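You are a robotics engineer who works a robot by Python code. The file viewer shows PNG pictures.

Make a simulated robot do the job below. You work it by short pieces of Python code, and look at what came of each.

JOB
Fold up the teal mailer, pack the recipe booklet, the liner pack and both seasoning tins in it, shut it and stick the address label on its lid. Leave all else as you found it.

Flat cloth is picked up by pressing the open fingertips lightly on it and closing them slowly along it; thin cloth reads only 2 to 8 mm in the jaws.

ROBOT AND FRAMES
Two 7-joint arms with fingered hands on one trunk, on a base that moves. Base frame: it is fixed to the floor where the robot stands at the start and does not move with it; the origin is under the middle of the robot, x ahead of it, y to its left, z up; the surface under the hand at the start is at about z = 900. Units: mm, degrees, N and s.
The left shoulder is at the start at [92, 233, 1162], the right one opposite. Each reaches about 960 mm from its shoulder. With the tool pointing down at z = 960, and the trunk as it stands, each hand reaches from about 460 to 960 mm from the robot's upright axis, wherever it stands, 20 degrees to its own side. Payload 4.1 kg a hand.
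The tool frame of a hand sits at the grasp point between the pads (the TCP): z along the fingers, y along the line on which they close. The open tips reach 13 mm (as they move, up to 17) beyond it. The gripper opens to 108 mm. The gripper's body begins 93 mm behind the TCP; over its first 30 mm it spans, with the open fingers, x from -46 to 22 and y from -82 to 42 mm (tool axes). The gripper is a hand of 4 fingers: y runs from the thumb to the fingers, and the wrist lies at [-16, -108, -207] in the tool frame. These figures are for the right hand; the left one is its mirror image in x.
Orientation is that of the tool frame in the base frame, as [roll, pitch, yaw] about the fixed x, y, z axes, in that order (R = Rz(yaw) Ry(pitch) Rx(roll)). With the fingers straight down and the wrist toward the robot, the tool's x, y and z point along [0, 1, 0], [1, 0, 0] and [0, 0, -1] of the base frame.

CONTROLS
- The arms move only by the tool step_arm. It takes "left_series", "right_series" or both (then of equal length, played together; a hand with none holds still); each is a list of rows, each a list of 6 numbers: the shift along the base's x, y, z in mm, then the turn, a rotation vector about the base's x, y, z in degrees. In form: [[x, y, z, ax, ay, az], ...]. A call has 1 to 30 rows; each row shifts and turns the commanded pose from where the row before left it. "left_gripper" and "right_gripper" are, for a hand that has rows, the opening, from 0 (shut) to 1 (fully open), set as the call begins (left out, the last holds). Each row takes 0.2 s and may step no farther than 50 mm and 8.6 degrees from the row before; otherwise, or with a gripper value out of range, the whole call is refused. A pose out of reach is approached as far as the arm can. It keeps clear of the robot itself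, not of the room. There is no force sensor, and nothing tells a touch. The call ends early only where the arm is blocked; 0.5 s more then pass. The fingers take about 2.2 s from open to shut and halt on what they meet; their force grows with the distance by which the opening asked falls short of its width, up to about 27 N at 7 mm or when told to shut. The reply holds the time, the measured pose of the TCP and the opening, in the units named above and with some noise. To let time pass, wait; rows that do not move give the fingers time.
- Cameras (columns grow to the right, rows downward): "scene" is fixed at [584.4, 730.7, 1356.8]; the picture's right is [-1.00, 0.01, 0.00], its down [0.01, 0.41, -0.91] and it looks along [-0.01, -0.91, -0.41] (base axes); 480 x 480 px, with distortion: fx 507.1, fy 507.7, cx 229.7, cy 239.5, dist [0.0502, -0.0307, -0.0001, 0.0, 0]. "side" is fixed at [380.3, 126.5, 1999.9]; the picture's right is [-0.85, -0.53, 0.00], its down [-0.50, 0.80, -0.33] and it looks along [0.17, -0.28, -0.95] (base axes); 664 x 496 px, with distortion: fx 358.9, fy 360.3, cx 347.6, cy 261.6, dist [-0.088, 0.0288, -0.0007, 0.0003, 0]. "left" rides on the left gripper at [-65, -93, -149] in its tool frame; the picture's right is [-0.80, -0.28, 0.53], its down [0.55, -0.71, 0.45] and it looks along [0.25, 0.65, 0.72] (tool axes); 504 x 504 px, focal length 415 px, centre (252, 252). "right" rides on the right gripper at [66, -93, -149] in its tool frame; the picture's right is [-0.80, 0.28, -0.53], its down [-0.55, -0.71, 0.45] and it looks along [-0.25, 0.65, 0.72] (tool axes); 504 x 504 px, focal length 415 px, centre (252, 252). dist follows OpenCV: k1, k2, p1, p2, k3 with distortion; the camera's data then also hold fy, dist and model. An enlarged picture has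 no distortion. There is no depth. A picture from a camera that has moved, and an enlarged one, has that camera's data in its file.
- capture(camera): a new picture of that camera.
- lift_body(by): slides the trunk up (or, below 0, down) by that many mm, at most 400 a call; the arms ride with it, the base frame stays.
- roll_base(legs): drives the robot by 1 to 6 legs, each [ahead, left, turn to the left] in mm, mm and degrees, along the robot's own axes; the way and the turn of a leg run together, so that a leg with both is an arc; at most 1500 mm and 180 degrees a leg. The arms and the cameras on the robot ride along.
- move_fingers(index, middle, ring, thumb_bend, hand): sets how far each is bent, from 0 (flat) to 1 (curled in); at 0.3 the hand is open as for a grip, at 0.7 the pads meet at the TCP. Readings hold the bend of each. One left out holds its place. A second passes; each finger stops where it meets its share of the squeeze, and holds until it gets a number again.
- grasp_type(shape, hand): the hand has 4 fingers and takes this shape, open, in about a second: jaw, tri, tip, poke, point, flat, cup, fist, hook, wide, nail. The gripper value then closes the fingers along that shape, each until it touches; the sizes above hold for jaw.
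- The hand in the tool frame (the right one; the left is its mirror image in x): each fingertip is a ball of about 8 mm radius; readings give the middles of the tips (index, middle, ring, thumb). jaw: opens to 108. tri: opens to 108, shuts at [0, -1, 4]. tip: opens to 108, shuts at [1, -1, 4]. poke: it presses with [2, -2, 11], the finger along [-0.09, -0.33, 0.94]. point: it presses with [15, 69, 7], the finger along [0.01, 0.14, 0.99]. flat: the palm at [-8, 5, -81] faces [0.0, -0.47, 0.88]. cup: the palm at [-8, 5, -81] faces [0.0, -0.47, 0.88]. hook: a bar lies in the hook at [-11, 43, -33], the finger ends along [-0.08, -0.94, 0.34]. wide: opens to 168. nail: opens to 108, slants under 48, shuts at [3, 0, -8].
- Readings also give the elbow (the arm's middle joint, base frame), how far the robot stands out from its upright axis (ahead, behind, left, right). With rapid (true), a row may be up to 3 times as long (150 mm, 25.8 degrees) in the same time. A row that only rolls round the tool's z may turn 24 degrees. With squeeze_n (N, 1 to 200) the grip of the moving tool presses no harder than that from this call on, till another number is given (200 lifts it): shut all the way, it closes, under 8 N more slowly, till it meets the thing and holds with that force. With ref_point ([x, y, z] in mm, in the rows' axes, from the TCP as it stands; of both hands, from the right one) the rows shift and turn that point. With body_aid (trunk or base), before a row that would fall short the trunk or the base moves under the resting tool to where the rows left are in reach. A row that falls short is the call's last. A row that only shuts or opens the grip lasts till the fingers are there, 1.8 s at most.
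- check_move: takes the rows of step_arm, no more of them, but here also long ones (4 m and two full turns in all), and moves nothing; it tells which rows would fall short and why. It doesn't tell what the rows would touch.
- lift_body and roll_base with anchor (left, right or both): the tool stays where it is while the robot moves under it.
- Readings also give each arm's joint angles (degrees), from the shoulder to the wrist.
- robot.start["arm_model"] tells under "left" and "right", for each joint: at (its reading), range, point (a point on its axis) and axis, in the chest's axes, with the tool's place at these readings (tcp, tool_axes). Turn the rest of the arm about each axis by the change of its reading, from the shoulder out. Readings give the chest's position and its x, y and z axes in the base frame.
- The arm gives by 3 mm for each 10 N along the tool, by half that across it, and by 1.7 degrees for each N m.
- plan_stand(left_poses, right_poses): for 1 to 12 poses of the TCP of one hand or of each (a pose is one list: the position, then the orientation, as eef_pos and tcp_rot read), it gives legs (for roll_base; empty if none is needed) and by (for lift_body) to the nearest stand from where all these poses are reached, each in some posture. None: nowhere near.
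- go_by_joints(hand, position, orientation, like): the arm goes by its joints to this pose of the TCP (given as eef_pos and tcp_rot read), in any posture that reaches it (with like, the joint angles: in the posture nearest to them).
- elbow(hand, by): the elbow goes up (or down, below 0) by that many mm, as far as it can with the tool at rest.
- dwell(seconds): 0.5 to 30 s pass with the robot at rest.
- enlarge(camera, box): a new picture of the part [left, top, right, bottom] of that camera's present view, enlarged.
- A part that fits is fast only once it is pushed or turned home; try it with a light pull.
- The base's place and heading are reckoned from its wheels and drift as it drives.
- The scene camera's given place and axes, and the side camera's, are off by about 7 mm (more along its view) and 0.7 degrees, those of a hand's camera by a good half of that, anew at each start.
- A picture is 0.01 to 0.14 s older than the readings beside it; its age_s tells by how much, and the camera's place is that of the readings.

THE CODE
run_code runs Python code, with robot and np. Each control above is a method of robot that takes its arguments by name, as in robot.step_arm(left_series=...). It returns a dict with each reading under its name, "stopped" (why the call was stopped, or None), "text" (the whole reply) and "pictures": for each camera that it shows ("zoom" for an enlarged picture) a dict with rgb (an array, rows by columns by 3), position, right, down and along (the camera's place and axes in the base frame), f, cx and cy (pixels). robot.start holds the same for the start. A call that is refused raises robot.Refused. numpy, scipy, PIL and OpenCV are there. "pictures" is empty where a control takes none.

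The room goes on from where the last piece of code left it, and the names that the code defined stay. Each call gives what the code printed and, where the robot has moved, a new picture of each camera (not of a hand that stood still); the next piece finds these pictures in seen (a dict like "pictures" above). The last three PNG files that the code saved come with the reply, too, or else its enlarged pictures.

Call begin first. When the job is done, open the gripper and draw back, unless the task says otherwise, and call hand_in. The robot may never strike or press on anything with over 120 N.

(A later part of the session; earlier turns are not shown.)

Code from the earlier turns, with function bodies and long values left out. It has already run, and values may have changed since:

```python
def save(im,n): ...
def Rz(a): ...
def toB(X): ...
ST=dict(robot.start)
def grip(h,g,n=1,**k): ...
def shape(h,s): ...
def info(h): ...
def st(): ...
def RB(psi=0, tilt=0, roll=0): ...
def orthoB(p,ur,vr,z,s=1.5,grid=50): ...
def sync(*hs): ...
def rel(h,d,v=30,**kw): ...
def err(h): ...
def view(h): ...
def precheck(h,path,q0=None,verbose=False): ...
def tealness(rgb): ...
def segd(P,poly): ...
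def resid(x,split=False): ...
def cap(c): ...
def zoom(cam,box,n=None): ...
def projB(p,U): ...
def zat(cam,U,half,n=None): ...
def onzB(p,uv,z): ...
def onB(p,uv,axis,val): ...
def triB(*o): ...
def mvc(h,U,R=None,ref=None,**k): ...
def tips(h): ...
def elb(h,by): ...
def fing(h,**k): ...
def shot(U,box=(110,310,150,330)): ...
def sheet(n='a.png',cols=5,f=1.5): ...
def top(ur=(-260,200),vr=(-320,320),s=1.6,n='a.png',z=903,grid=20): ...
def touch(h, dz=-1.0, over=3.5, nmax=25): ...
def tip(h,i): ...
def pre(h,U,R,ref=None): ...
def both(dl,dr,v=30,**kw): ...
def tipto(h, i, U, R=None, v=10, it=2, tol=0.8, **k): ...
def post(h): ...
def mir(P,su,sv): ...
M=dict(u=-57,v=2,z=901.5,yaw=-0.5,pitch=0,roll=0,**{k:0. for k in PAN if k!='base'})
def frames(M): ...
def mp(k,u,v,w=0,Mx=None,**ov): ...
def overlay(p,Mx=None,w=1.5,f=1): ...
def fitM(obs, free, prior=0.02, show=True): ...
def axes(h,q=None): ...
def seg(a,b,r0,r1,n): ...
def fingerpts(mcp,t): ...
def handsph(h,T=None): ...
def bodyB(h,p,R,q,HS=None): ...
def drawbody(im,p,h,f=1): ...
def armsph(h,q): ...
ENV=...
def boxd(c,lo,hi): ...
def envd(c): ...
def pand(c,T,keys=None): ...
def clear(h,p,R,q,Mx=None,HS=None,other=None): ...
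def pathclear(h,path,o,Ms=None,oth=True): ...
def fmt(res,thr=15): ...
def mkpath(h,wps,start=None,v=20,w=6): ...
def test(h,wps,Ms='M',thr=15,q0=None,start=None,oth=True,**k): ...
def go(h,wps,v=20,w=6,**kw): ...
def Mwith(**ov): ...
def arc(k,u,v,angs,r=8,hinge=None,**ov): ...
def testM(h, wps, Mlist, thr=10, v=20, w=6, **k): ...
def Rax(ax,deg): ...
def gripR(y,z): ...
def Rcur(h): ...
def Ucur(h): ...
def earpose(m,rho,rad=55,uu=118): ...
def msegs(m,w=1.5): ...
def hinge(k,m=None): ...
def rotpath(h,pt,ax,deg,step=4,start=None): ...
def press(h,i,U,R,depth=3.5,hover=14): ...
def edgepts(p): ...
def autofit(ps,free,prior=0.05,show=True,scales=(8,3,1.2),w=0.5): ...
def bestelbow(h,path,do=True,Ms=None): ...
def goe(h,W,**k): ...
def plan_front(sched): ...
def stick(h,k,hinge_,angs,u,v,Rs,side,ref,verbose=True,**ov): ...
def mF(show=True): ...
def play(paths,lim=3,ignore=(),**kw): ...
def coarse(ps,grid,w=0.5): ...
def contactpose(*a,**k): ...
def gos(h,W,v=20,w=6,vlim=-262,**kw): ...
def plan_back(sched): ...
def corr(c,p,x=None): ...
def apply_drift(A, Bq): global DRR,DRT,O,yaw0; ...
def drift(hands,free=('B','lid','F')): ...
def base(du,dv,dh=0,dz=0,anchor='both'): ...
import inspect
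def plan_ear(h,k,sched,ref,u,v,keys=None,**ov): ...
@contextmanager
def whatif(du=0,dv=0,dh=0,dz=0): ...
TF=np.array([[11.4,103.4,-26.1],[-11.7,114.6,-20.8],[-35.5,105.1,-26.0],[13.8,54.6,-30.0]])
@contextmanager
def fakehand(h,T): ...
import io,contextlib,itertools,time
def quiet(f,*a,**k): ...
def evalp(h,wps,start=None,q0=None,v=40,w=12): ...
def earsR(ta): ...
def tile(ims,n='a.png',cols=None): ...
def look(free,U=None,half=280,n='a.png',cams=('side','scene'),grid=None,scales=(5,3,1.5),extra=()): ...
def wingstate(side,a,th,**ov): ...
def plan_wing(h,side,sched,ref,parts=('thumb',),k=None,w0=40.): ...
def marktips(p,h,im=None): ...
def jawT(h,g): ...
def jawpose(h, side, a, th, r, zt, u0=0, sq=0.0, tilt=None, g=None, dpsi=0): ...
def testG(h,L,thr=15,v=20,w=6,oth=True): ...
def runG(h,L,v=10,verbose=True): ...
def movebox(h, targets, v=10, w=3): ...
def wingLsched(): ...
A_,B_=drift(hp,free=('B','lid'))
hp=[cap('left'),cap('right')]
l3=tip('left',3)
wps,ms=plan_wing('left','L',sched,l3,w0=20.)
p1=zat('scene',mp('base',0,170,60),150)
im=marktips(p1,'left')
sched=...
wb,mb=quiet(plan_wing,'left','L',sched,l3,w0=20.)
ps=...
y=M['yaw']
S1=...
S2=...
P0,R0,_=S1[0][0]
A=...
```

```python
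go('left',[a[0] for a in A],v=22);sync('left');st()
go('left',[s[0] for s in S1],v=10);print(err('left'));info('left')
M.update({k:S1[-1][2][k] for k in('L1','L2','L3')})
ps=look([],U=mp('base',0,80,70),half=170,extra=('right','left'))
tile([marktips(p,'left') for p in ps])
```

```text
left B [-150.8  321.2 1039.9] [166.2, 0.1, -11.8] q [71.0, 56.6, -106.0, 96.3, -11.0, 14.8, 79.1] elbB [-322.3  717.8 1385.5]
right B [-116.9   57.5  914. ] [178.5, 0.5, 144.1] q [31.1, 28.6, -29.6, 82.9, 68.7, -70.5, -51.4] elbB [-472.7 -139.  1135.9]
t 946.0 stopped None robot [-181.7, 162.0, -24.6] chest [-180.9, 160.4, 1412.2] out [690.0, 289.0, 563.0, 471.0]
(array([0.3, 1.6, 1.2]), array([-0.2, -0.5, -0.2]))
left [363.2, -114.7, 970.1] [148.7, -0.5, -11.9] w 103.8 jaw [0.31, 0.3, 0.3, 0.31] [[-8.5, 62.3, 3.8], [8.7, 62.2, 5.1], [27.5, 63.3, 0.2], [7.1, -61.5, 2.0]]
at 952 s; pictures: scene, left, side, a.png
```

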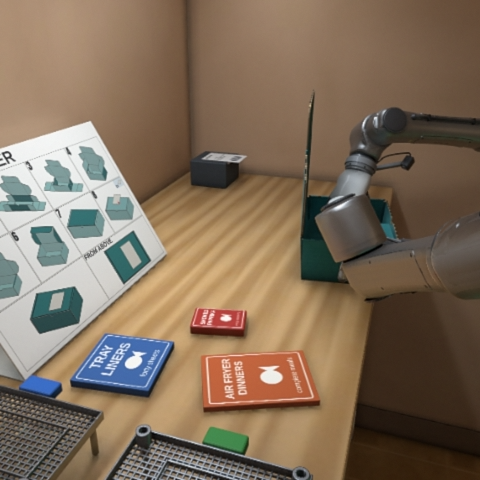

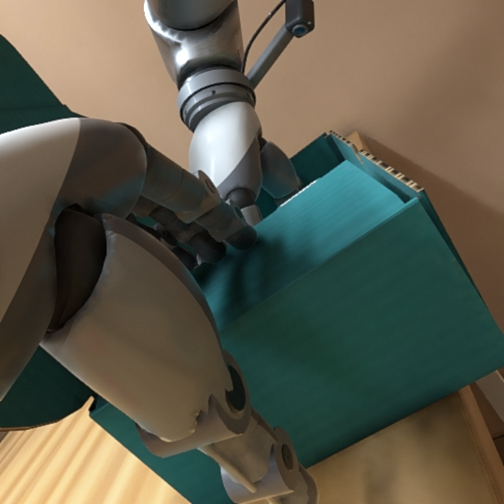

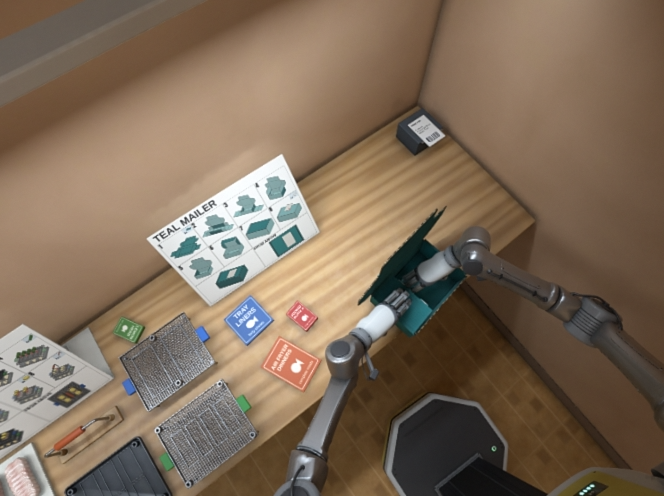

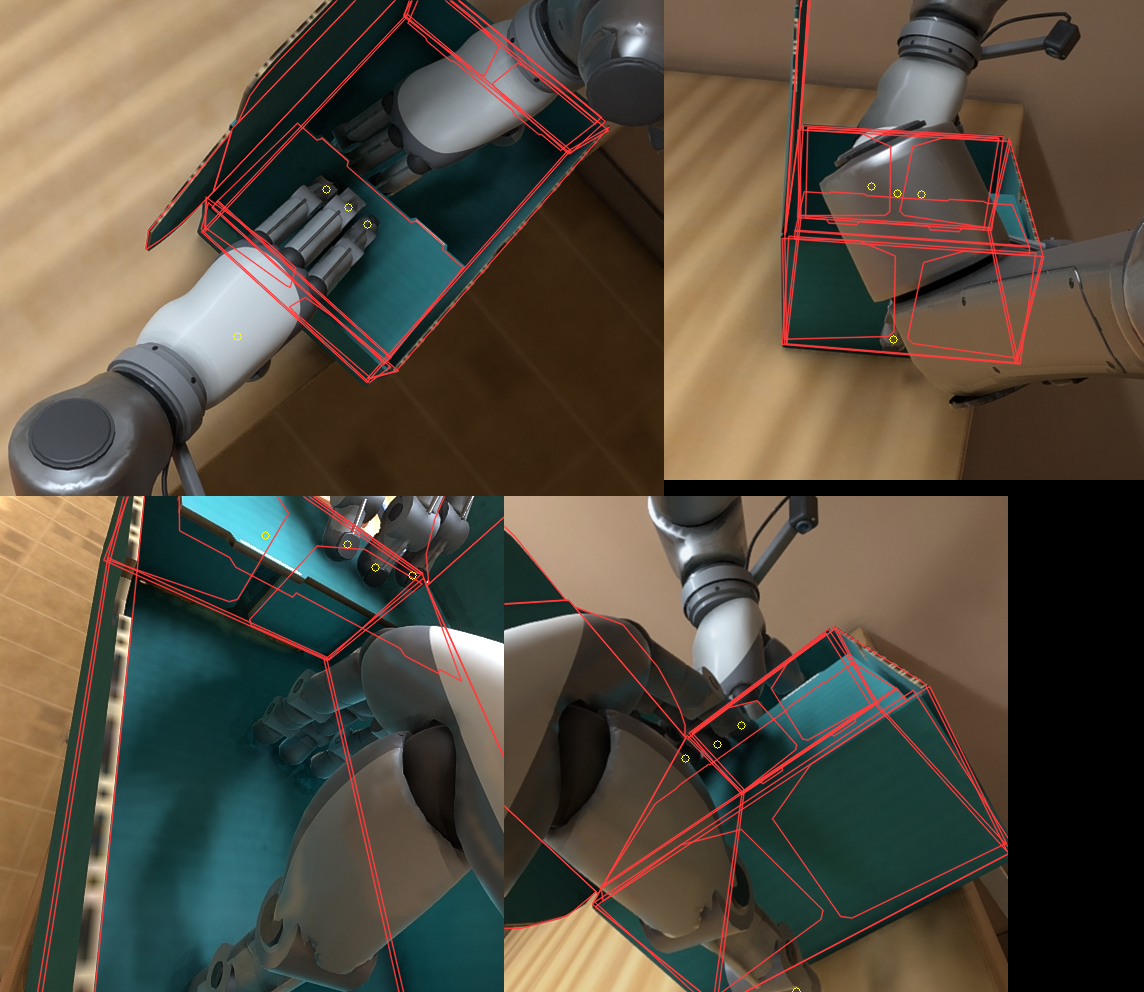

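```python
runG('left',S2)
M.update({k:S2[-1][2][k] for k in('L1','L2','L3')})
ps=look([],U=mp('base',0,80,50),half=150,extra=('left',))
pz=zat('right',mp('base',0,105,10),80)
tile([marktips(p,'left') for p in ps]+[pz['rgb']])
```

```text
g 0.80 w 93.2 [1.  1.3 1.6] [ 55.   5.  54.   4.  52.   0. -48.   4.]
g 0.64 w 69.0 [-0.1  0.5 -0.7] [ 43.   3.  44.   4.  43.  -0. -43.   2.]
g 0.61 w 61.2 [1.5 1.1 1.4] [ 37.   5.  38.   4.  36.   0. -38.   4.]
g 0.58 w 62.4 [ 2.2 -0.1  4.8] [ 38.   5.  40.   4.  35.  -0. -39.   3.]
g 0.54 w 55.5 [1.6 0.6 2. ] [ 35.   6.  38.   4.  33.   0. -36.   3.]
g 0.48 w 51.3 [1.2 0.8 2.2] [ 31.   4.  35.   4.  31.   0. -33.   3.]
g 0.42 w 45.0 [0.7 0.  2.7] [ 29.   4.  30.   4.  28.  -0. -30.   3.]
g 0.35 w 36.7 [-0.4  2.5  2.1] [ 25.   4.  26.   3.  24.   0. -24.   2.]
g 0.28 w 31.0 [1.  2.9 2.2] [ 17.   3.  19.   2.  20.  -0. -19.   1.]
at 963 s; pictures: scene, left, side, a.png
```

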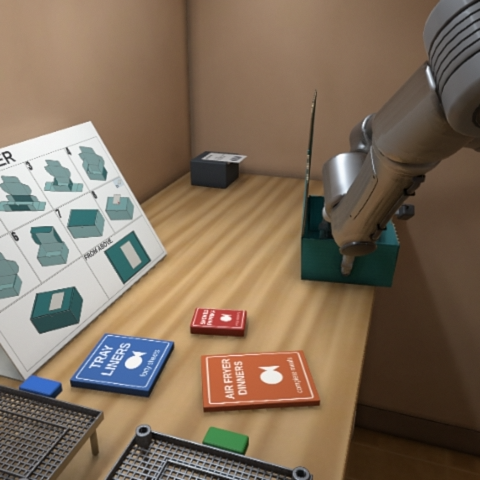

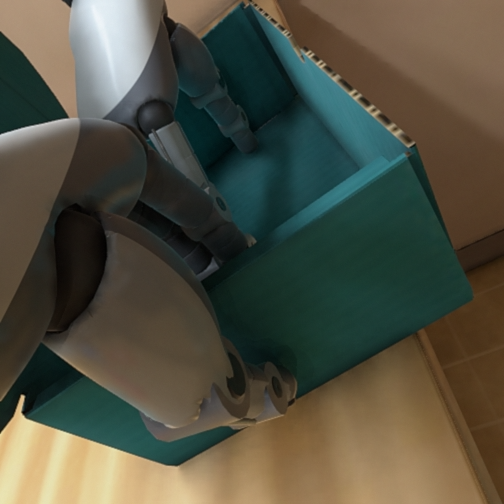

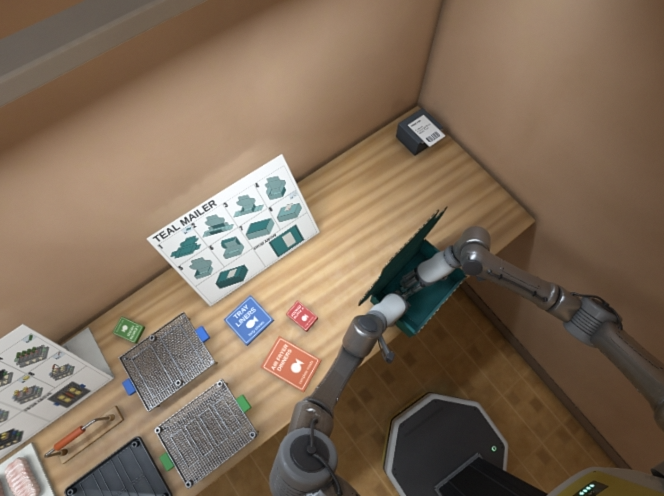

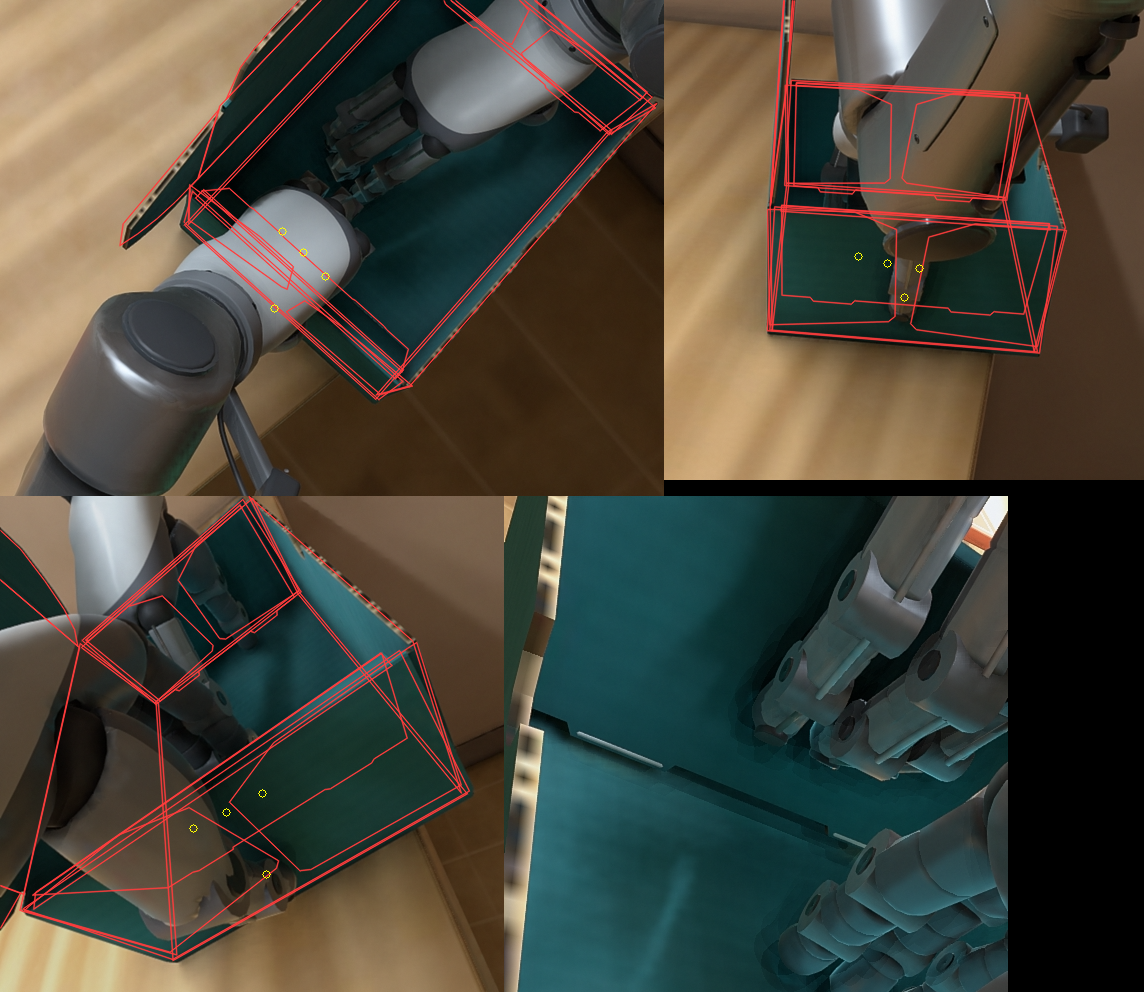

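```python
ims=[]
def tabpic(): ims.append(zat('right',mp('base',0,105,10),80)['rgb'])
def relg(h,d,g,v=5):
    go(h,[(Ucur(h)+Rz(M['yaw'])@np.array(d,float),None,None)],v=v,**{h+'_gripper':float(g)})
relg('left',[0,4,1],0.2);print(ST['left_grip_width'],err('left')[0])
relg('left',[0,2,2],0.1);grip('left',0.0,n=3);print(ST['left_grip_width'],err('left')[0]);tabpic()
ax=Rz(y)@np.array([-1,0,0.])
for i in range(3):
    if ST['left_grip_width']<12: break
    e=err('left')[0];th=tips('left')[3]
    play({'left':rotpath('left',th,ax,4,step=2)});grip('left',0.0,n=3)
    print(ST['left_grip_width'],err('left')[0],np.round(tips('left'),1)[[1,3]]);tabpic()
tile(ims)
```

```text
25.7 [ 1.7  1.2 -1.7]
16.4 [0.7 0.1 0.3]
13.8 [0.2 2.1 0.4] [[-121.1  191.6  942.2]
 [-136.1  217.9  936.5]]
13.1 [-0.1  1.7 -0.7] [[-122.7  193.5  943.8]
 [-135.2  216.2  936. ]]
7.8 [ 1.1  2.6 -1.8] [[-121.7  197.3  942.8]
 [-135.   215.9  936.5]]
at 978 s; pictures: scene, left, side, a.png
```

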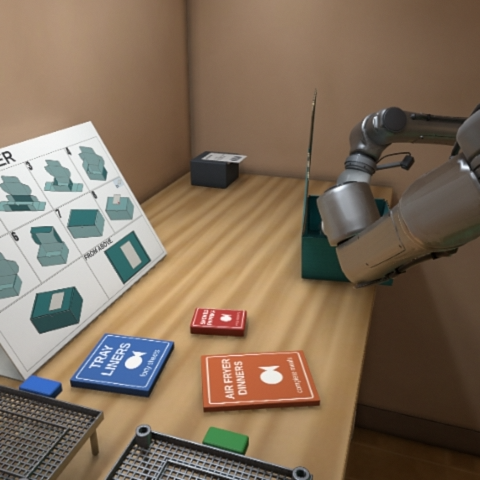

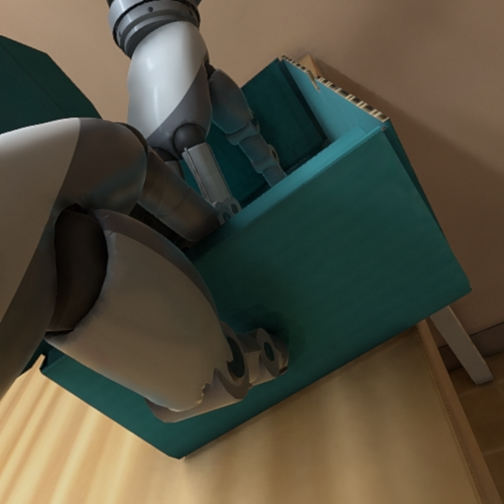

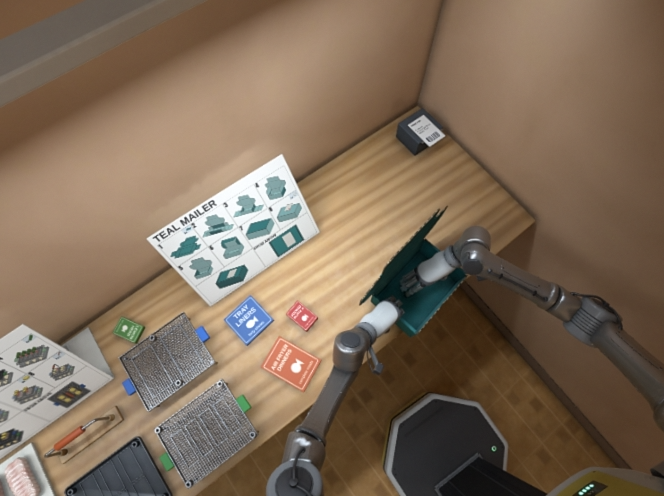

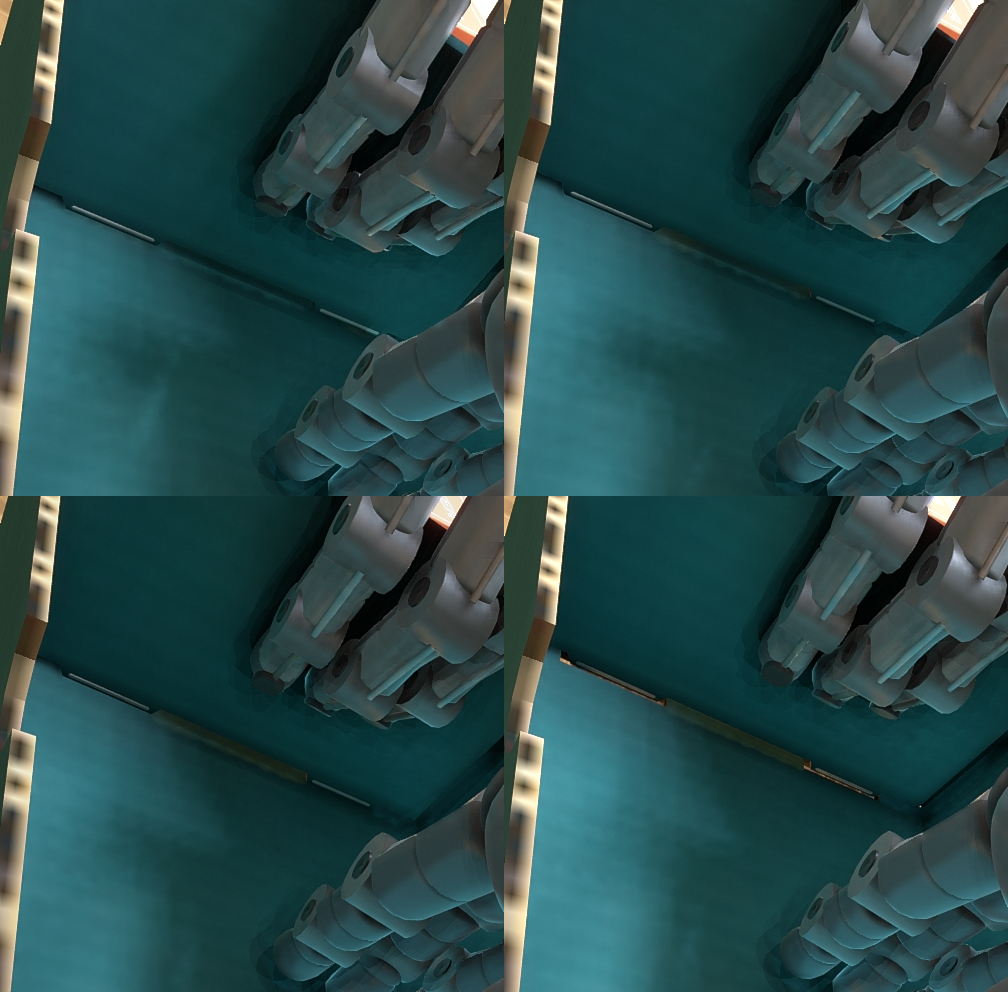

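```python
ims=[]
th=tips('left')[3]
play({'left':rotpath('left',th,ax,-10,step=2)});grip('left',0.0,n=2);print(ST['left_grip_width'],err('left')[0]);tabpic()
rel('left',[0,0,-3],v=3);print(ST['left_grip_width'],err('left')[0]);tabpic()
grip('left',0.22,n=4);tabpic()
grip('left',0.45,n=4);tabpic()
tile(ims);print(ST['left_grip_width'],err('left')[0])
```

```text
8.0 [ 0.8  2.2 -0.7]
8.0 [0.8 3.1 2.1]
48.0 [0.9 0.5 1.1]
at 989 s; pictures: scene, left, side, a.png
```

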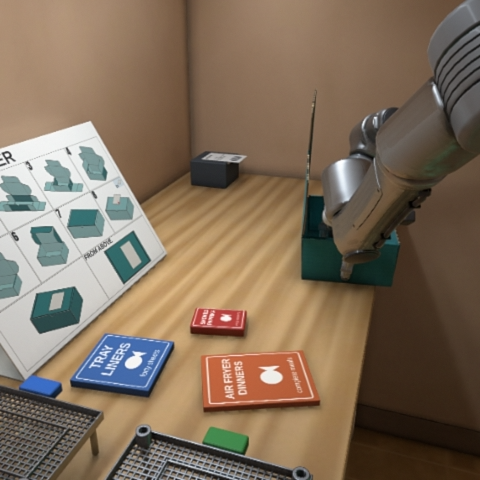

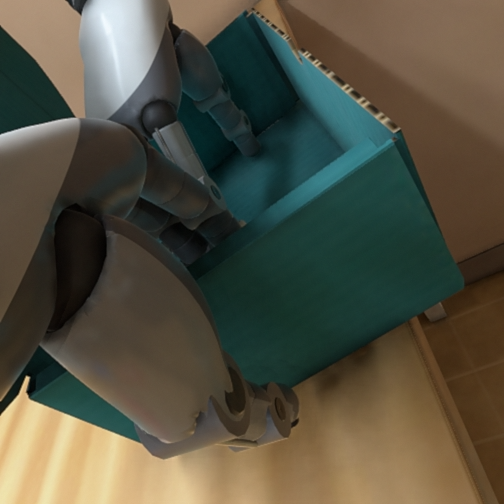

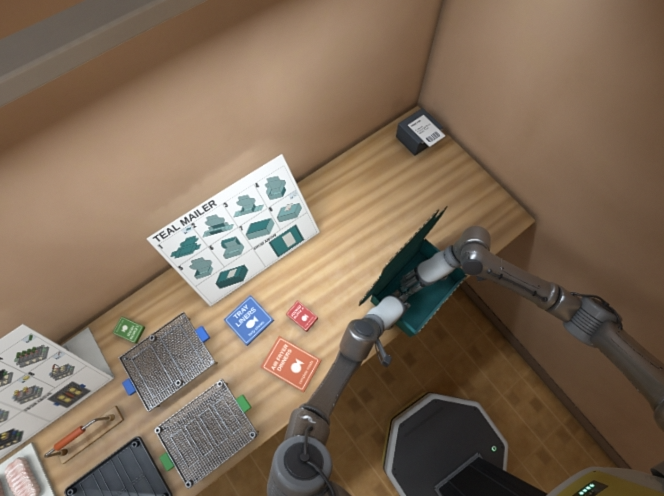

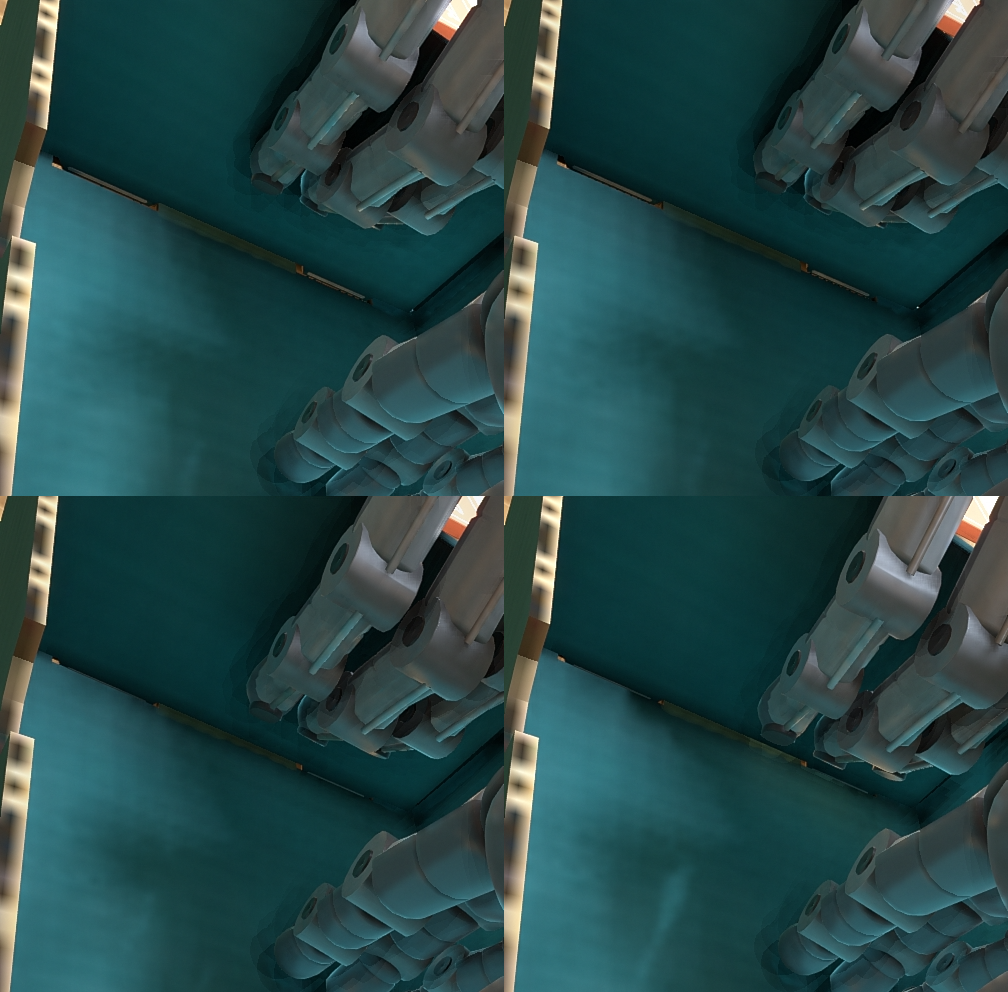

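```python
M.update(L1=90,L2=90,L3=90)
rel('right',[0,0,22],v=8);sync('right');rel('right',[0,0,115],v=25)
go('right',[(np.array([-190,-70,1090.]),RB(55,0),None)],v=25)
sync('left')
ps=look(['u','v','yaw','B','lid'],extra=('right',));y=M['yaw']
go('left',[(mp('base',0,116,45),RB(y-90,0),None)],v=8);grip('left',0.0,n=6);print(ST['left_grip_width'],err('left'))
rel('left',[0,0,2],v=3)
testp=None
movebox('left',[(-95,110,6),(-55,170,0)],v=8,w=2)
rel('left',[0,0,-1.5],v=3)
grip('left',0.45,n=5);sync('left');rel('left',[0,0,80],v=20)
ps=look(['u','v','yaw','B','lid'],grid={'yaw':[-4,-2,0,2,4],'u':[-6,0,6]},extra=('left','right'));st()
```

```text
{'u': -112.6, 'v': 92.2, 'yaw': 9.2, 'B': 89.4, 'lid': 1.5} med 0.96 inl 0.64 n 596
2.9 (array([-1.5, -0.8,  0.1]), array([-0. ,  0.2, -0.1]))
{'u': -50.1, 'v': 173.3, 'yaw': 2.8, 'B': 89.1, 'lid': 1.4} med 1.16 inl 0.64 n 1213
left B [ -56.1  285.8 1028. ] [179.9, -0.1, -20.2] q [85.3, 37.1, -122.1, 67.5, -6.9, 33.2, 84.4] elbB [-260.1  582.3 1420.4]
right B [-189.4  -69.1 1085.6] [-180.0, -0.2, 124.6] q [20.6, 47.4, -11.7, 115.2, 71.6, -81.4, -21.6] elbB [-554.2 -252.4 1180.6]
t 1009.6 stopped None robot [-181.8, 162.0, -24.6] chest [-178.9, 157.2, 1413.5] out [735.0, 289.0, 429.0, 593.0]
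at 1010 s; pictures: scene, right, left, side, a.png
```

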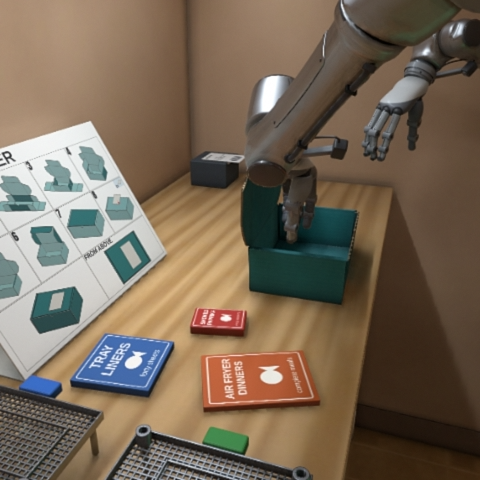

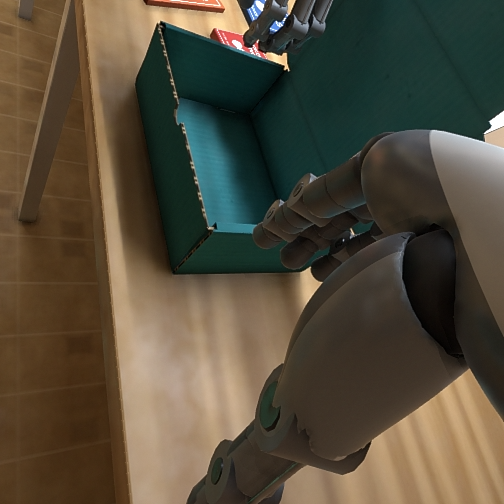

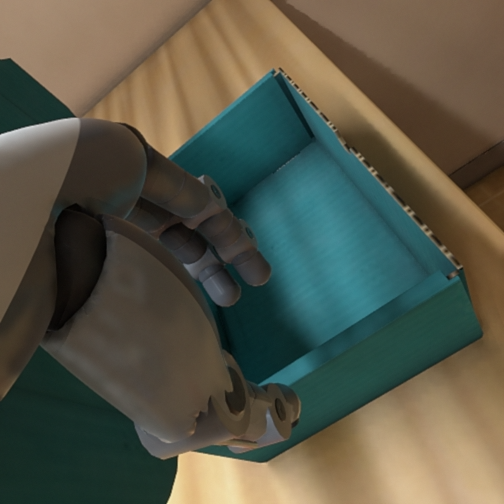

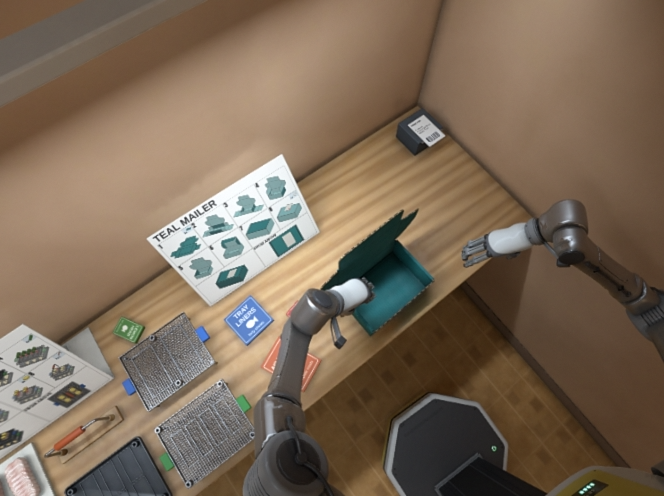

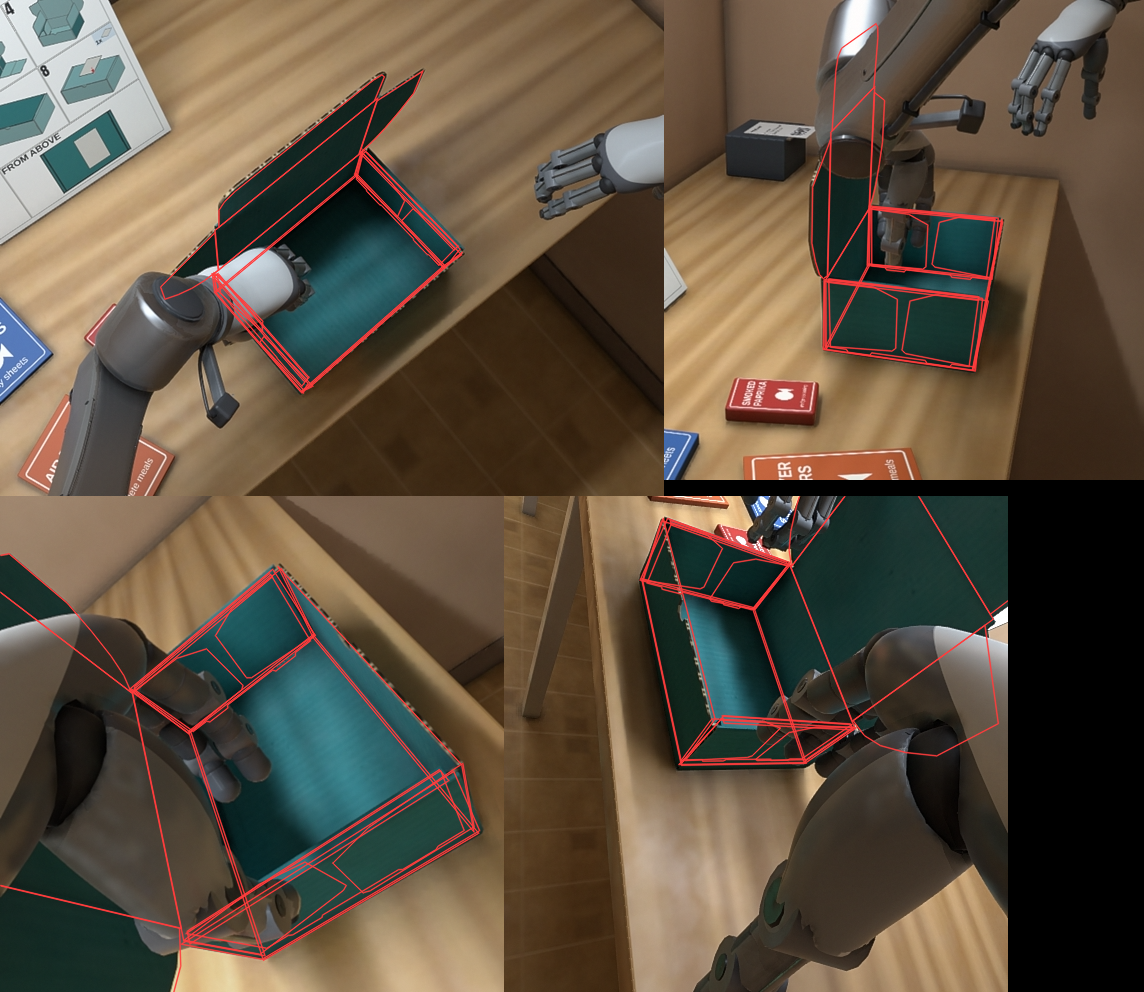

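```python
go('left',[(np.array([-150,270,1060.]),RB(-30,0),None)],v=30);st()
print(toB(np.array([380.3,126.5,1999.9])),toB(np.array([584.4,730.7,1356.8])))
IT={'book':(-55,532,905),'liner':(133,560,910),'paprika':(45,412,915),'herb':(340,885,915)}
PI={}
for k,U in IT.items():
    PI[k]=[zat(c,np.array(U,float),105 if k in('book','liner') else 70) for c in(('side','scene') if k!='herb' else ('side',))]
tile([p['rgb'] for p in PI['book']+PI['liner']],'a.png')
tile([p['rgb'] for p in PI['paprika']+PI['herb']],'b.png')
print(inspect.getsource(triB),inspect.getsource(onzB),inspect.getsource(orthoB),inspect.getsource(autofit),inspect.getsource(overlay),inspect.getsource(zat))
```

```text
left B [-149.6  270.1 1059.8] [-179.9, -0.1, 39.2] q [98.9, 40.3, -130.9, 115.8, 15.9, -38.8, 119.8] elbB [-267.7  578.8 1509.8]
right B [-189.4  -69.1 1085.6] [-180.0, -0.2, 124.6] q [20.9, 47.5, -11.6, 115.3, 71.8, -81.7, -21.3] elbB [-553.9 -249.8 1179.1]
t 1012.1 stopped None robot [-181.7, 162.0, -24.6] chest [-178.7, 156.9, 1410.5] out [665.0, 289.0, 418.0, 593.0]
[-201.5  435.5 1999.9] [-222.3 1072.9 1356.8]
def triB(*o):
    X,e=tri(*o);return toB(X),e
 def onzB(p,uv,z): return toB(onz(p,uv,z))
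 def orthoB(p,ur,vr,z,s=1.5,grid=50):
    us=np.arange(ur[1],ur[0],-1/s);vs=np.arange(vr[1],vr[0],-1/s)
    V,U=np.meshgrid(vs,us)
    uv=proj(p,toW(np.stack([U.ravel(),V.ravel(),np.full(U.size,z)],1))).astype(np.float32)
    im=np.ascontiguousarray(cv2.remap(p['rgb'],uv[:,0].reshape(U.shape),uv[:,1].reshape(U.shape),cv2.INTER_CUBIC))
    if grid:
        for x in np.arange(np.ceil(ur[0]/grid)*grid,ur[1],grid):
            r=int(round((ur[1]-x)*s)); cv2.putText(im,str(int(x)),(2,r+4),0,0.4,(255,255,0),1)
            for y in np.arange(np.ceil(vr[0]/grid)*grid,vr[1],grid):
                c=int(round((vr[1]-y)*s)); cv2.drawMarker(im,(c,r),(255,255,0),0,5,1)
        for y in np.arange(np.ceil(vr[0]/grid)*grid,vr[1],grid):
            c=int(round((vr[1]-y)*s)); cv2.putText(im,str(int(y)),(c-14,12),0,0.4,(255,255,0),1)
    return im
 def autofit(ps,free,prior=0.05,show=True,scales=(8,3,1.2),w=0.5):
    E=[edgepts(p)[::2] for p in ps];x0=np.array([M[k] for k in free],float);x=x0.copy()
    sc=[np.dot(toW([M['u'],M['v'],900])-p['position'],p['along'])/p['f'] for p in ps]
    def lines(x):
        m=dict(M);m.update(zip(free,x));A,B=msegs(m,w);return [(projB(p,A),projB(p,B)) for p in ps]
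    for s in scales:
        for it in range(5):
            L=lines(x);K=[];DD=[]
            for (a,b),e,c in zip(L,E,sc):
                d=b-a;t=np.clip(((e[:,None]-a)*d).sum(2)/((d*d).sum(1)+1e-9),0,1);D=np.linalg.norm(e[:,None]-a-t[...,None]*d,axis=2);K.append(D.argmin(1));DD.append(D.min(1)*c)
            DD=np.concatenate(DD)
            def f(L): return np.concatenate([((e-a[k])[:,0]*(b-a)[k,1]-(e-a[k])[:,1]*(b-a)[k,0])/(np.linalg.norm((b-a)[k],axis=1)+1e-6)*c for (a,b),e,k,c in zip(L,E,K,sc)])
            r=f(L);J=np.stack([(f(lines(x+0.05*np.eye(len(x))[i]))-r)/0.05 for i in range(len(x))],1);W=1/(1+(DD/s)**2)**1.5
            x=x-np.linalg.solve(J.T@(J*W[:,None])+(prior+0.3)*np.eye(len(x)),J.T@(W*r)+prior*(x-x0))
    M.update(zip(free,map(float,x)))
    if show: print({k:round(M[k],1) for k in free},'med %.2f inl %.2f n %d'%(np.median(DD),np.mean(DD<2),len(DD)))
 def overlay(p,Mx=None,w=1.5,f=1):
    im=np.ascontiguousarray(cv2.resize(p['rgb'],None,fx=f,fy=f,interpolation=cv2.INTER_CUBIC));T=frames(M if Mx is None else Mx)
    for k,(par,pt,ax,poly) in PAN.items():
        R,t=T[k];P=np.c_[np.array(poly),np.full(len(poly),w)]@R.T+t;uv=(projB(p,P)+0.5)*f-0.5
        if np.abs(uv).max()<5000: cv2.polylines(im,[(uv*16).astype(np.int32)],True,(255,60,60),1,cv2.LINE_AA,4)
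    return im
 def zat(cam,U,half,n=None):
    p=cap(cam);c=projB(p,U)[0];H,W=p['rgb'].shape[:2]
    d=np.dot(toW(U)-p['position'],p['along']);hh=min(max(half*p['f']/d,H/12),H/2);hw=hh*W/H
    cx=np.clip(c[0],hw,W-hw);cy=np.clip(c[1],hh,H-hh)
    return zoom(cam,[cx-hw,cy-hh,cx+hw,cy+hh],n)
at 1012 s; pictures: scene, left, side, a.png, b.png
```

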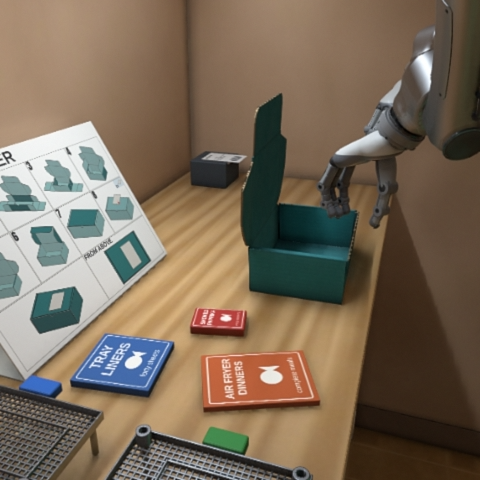

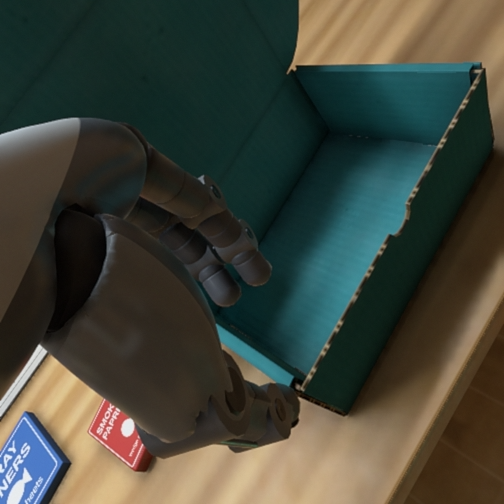

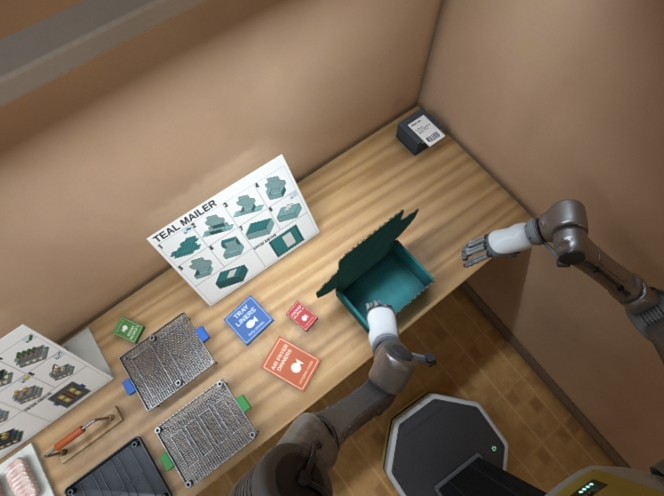

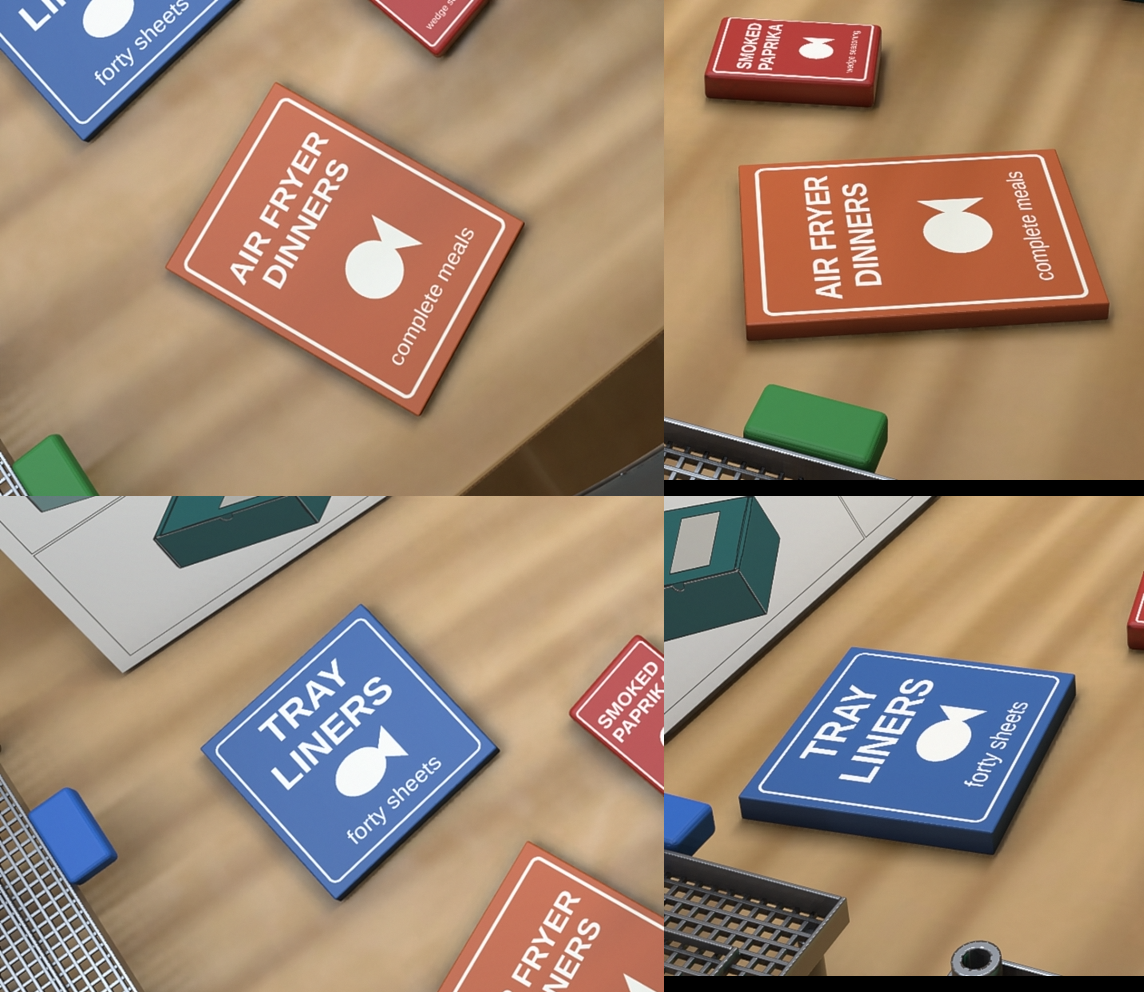

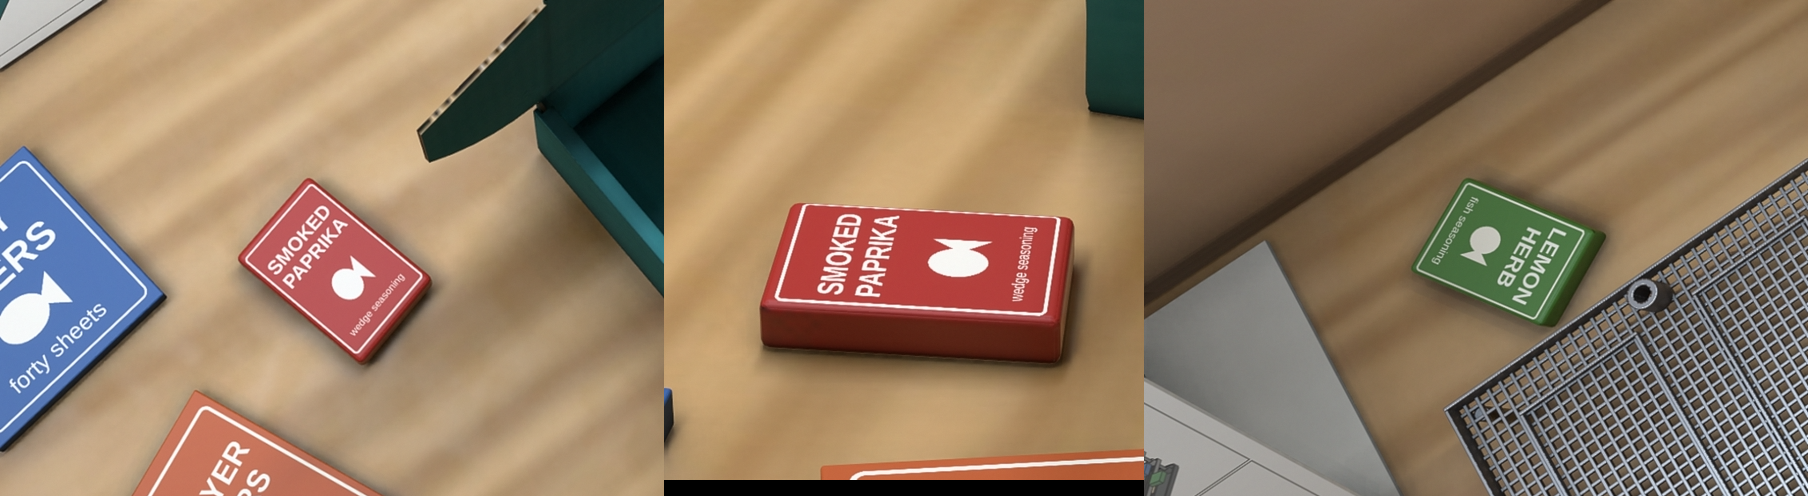

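```python
C={'book':([(276,82),(525,223),(420,414),(166,267)],[(74,165),(392,149),(445,303),(83,325)],[(444,319),(83,340)]),
'liner':([(360,108),(499,253),(339,402),(201,252)],[(187,151),(412,179),(330,337),(75,303)],[(330,358),(77,323)]),
'paprika':([(307,175),(432,282),(364,363),(236,255)],[(125,202),(411,217),(399,325),(96,310)],[(396,363),(97,347)])}
def rect(P):
    c=P.mean(0);a=((P[0]-P[1])+(P[3]-P[2]))/2;b=((P[3]-P[0])+(P[2]-P[1]))/2
    return dict(c=np.round(c,1),L=round(np.linalg.norm(a[:2]),1),W=round(np.linalg.norm(b[:2]),1),yaw=round((np.degrees(np.arctan2(a[1],a[0]))+np.degrees(np.arctan2(b[1],b[0]))-90)/2,1))
OB={}
for k,(s,c,b) in C.items():
    P=np.array([triB((PI[k][0],a),(PI[k][1],a2))[0] for a,a2 in zip(s,c)]);print(k,np.round(P,1))
    OB[k]=rect(P);print(OB[k])
    # thickness from the scene camera's vertical edges
    p=PI[k][1];q=projB(p,P[2:]);q2=projB(p,P[2:]-[0,0,10]);print('thick',[round(10*(bb[1]-cc[1])/(x2[1]-x[1]),1) for bb,cc,x,x2 in zip(b,c[2:],q,q2)])
P=np.array([onzB(PI['herb'][0],a,917) for a in[(321,175),(456,232),(403,326),(265,268)]]).reshape(4,3);OB['herb']=rect(P);print(P,OB['herb'])
print([np.round(onzB(PI['herb'][0],a,950)) for a in[(302,410),(500,295),(664,160)]])
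```

```text
book [[  32.   510.2  909.2]
 [-104.1  450.   908.9]
 [-145.8  545.   908.4]
 [ -10.6  605.8  909. ]]
{'c': array([-57.1, 527.7, 908.9]), 'L': np.float64(148.5), 'W': np.float64(104.3), 'yaw': np.float64(23.9)}
thick [np.float64(8.4), np.float64(7.8)]
liner [[190.3 510.5 912.5]
 [ 80.5 495.4 911.6]
 [ 66.8 603.2 911.2]
 [176.4 618.8 911.2]]
{'c': array([128.5, 557. , 911.6]), 'L': np.float64(110.7), 'W': np.float64(108.9), 'yaw': np.float64(7.6)}
thick [np.float64(10.7), np.float64(10.3)]
paprika [[ 86.2 402.1 915.4]
 [  2.  383.9 916.3]
 [-10.1 435.  913.9]
 [ 74.  454.7 913.4]]
{'c': array([ 38. , 418.9, 914.7]), 'L': np.float64(86.3), 'W': np.float64(53.3), 'yaw': np.float64(13.0)}
thick [np.float64(12.6), np.float64(12.4)]
[[383.2 876.1 917. ]
 [307.7 830.8 917. ]
 [279.1 877.6 917. ]
 [354.7 923.7 917. ]] {'c': array([331.2, 877.1, 917. ]), 'L': np.float64(88.3), 'W': np.float64(55.1), 'yaw': np.float64(31.2)}
[array([258., 926., 950.]), array([247., 815., 950.]), array([258., 710., 950.])]
at 1012 s; pictures: none, as the robot has not moved
```

```python
ENV['paprika']=([-12,382,900],[88,457,916]);ENV['book']=([-147,449,900],[33,607,909]);ENV['liner']=([66,494,900],[191,620,912])
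y=M['yaw'];TFl=TF*[-1,1,1]
def flapplan(h,amax=137,ta=0):
    sg=1 if h=='left' else -1;k='DL' if sg>0 else 'DR';T=TFl if sg>0 else TF
    with fakehand(h,T):
        sched=[(a,-sg*p,ta,0) for a,p in[(-8,95),(10,95),(30,95),(50,95),(70,93),(90,86),(110,78),(125,68),(amax,60)]]
        w,m=quiet(plan_ear,h,k,sched,T[1],246,sg*171);m[0]=Mwith()
    P0,R0,_=w[0]
    A=[(mp('base',-30,sg*225,170),RB(M['yaw']-sg*70,ta),T[1]),(mp('base',70,sg*220,165),R0,T[1]),(P0+Rz(M['yaw'])@[3,sg*25,0],R0,T[1])]
    return A,w,m,T
def holdplan(h,psi=62):
    sg=1 if h=='left' else -1;R=RB(M['yaw']-sg*psi,1.7)
    return [(mp('base',-60,sg*60,170),R,None),(mp('base',-12,sg*35,125),R,None),(mp('base',-12,sg*35,26),R,None)]
for du,dv,dh,dz in((110,20,8,0),(130,20,8,-40),(130,0,4,0),(150,30,6,0)):
    out=[]
    with contextlib.redirect_stdout(io.StringIO()), whatif(du,dv,dh,dz):
        for h in('left','right'):
            A,w,m,T=flapplan(h,ta=-10)
            with fakehand(h,T): m_,E,env,o=evalp(h,A+w,v=30,w=8)
            m2,E2,env2,o2=evalp(h,holdplan(h),v=30,w=8)
            out.append('%s flap %.0f %.0f %.0f q4 %.0f..%.0f elb %.0f hold %.0f %.0f'%(h,m_,E,env,min(q[3] for q,e,b in o),max(q[3] for q,e,b in o),min(b[3,1] for q,e,b in o),m2,E2))
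    print((du,dv,dh,dz),out)
```

```text
(110, 20, 8, 0) ['left flap 1 0 40 q4 64..127 elb 608 hold 20 0', 'right flap 15 0 40 q4 52..129 elb -280 hold 9 0']
(130, 20, 8, -40) ['left flap 1 0 40 q4 81..134 elb 437 hold 15 0', 'right flap 11 0 40 q4 64..133 elb -290 hold 4 0']
(130, 0, 4, 0) ['left flap 1 0 40 q4 84..134 elb 612 hold 14 0', 'right flap 12 0 40 q4 59..132 elb -299 hold 6 0']
(150, 30, 6, 0) ['left flap 1 9 40 q4 88..134 elb 609 hold 15 0', 'right flap 12 0 40 q4 65..132 elb -279 hold 5 0']
at 1012 s; pictures: none, as the robot has not moved
```

```python
AL,wL,mL,_=flapplan('left',ta=-10)
go('left',[(np.array([-130,440,1100.]),RB(y-65,-10),None)],v=30)
shape('left','flat')
go('right',[(mp('base',-70,-90,175),RB(y+62,0),None)],v=30)
base(110,20,8,0);st()
hp=[cap('left'),cap('right')]
A_,B_=drift(hp,free=('B','lid'));print(A_,B_)
tile([overlay(p) for p in hp])
```

```text
Traceback (most recent call last):
  File "code188", line 2, in <module>
    go('left',[(np.array([-130,440,1100.]),RB(y-65,-10),None)],v=30)
    ~~^^^^^^^^^^^^^^^^^^^^^^^^^^^^^^^^^^^^^^^^^^^^^^^^^^^^^^^^^^^^^^
  File "code50", line 2, in go
    def go(h,wps,v=20,w=6,**kw): return play({h:mkpath(h,wps,v=v,w=w)},**kw)
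                                        ~~~~^^^^^^^^^^^^^^^^^^^^^^^^^^^^^^^^
  File "code99", line 6, in play
    raise Guard('%s marg %.1f err %.1f vmin %.0f q %s'%(h,m,E,vmin,min(o,key=lambda t:qmarg(h,t[0]))[0]))
Guard: left marg 1.3 err 0.1 vmin 351 q [ 107.4   53.9 -145.7  107.9    8.9    0.7   96.3]
at 1012 s; pictures: none, as the robot has not moved
```

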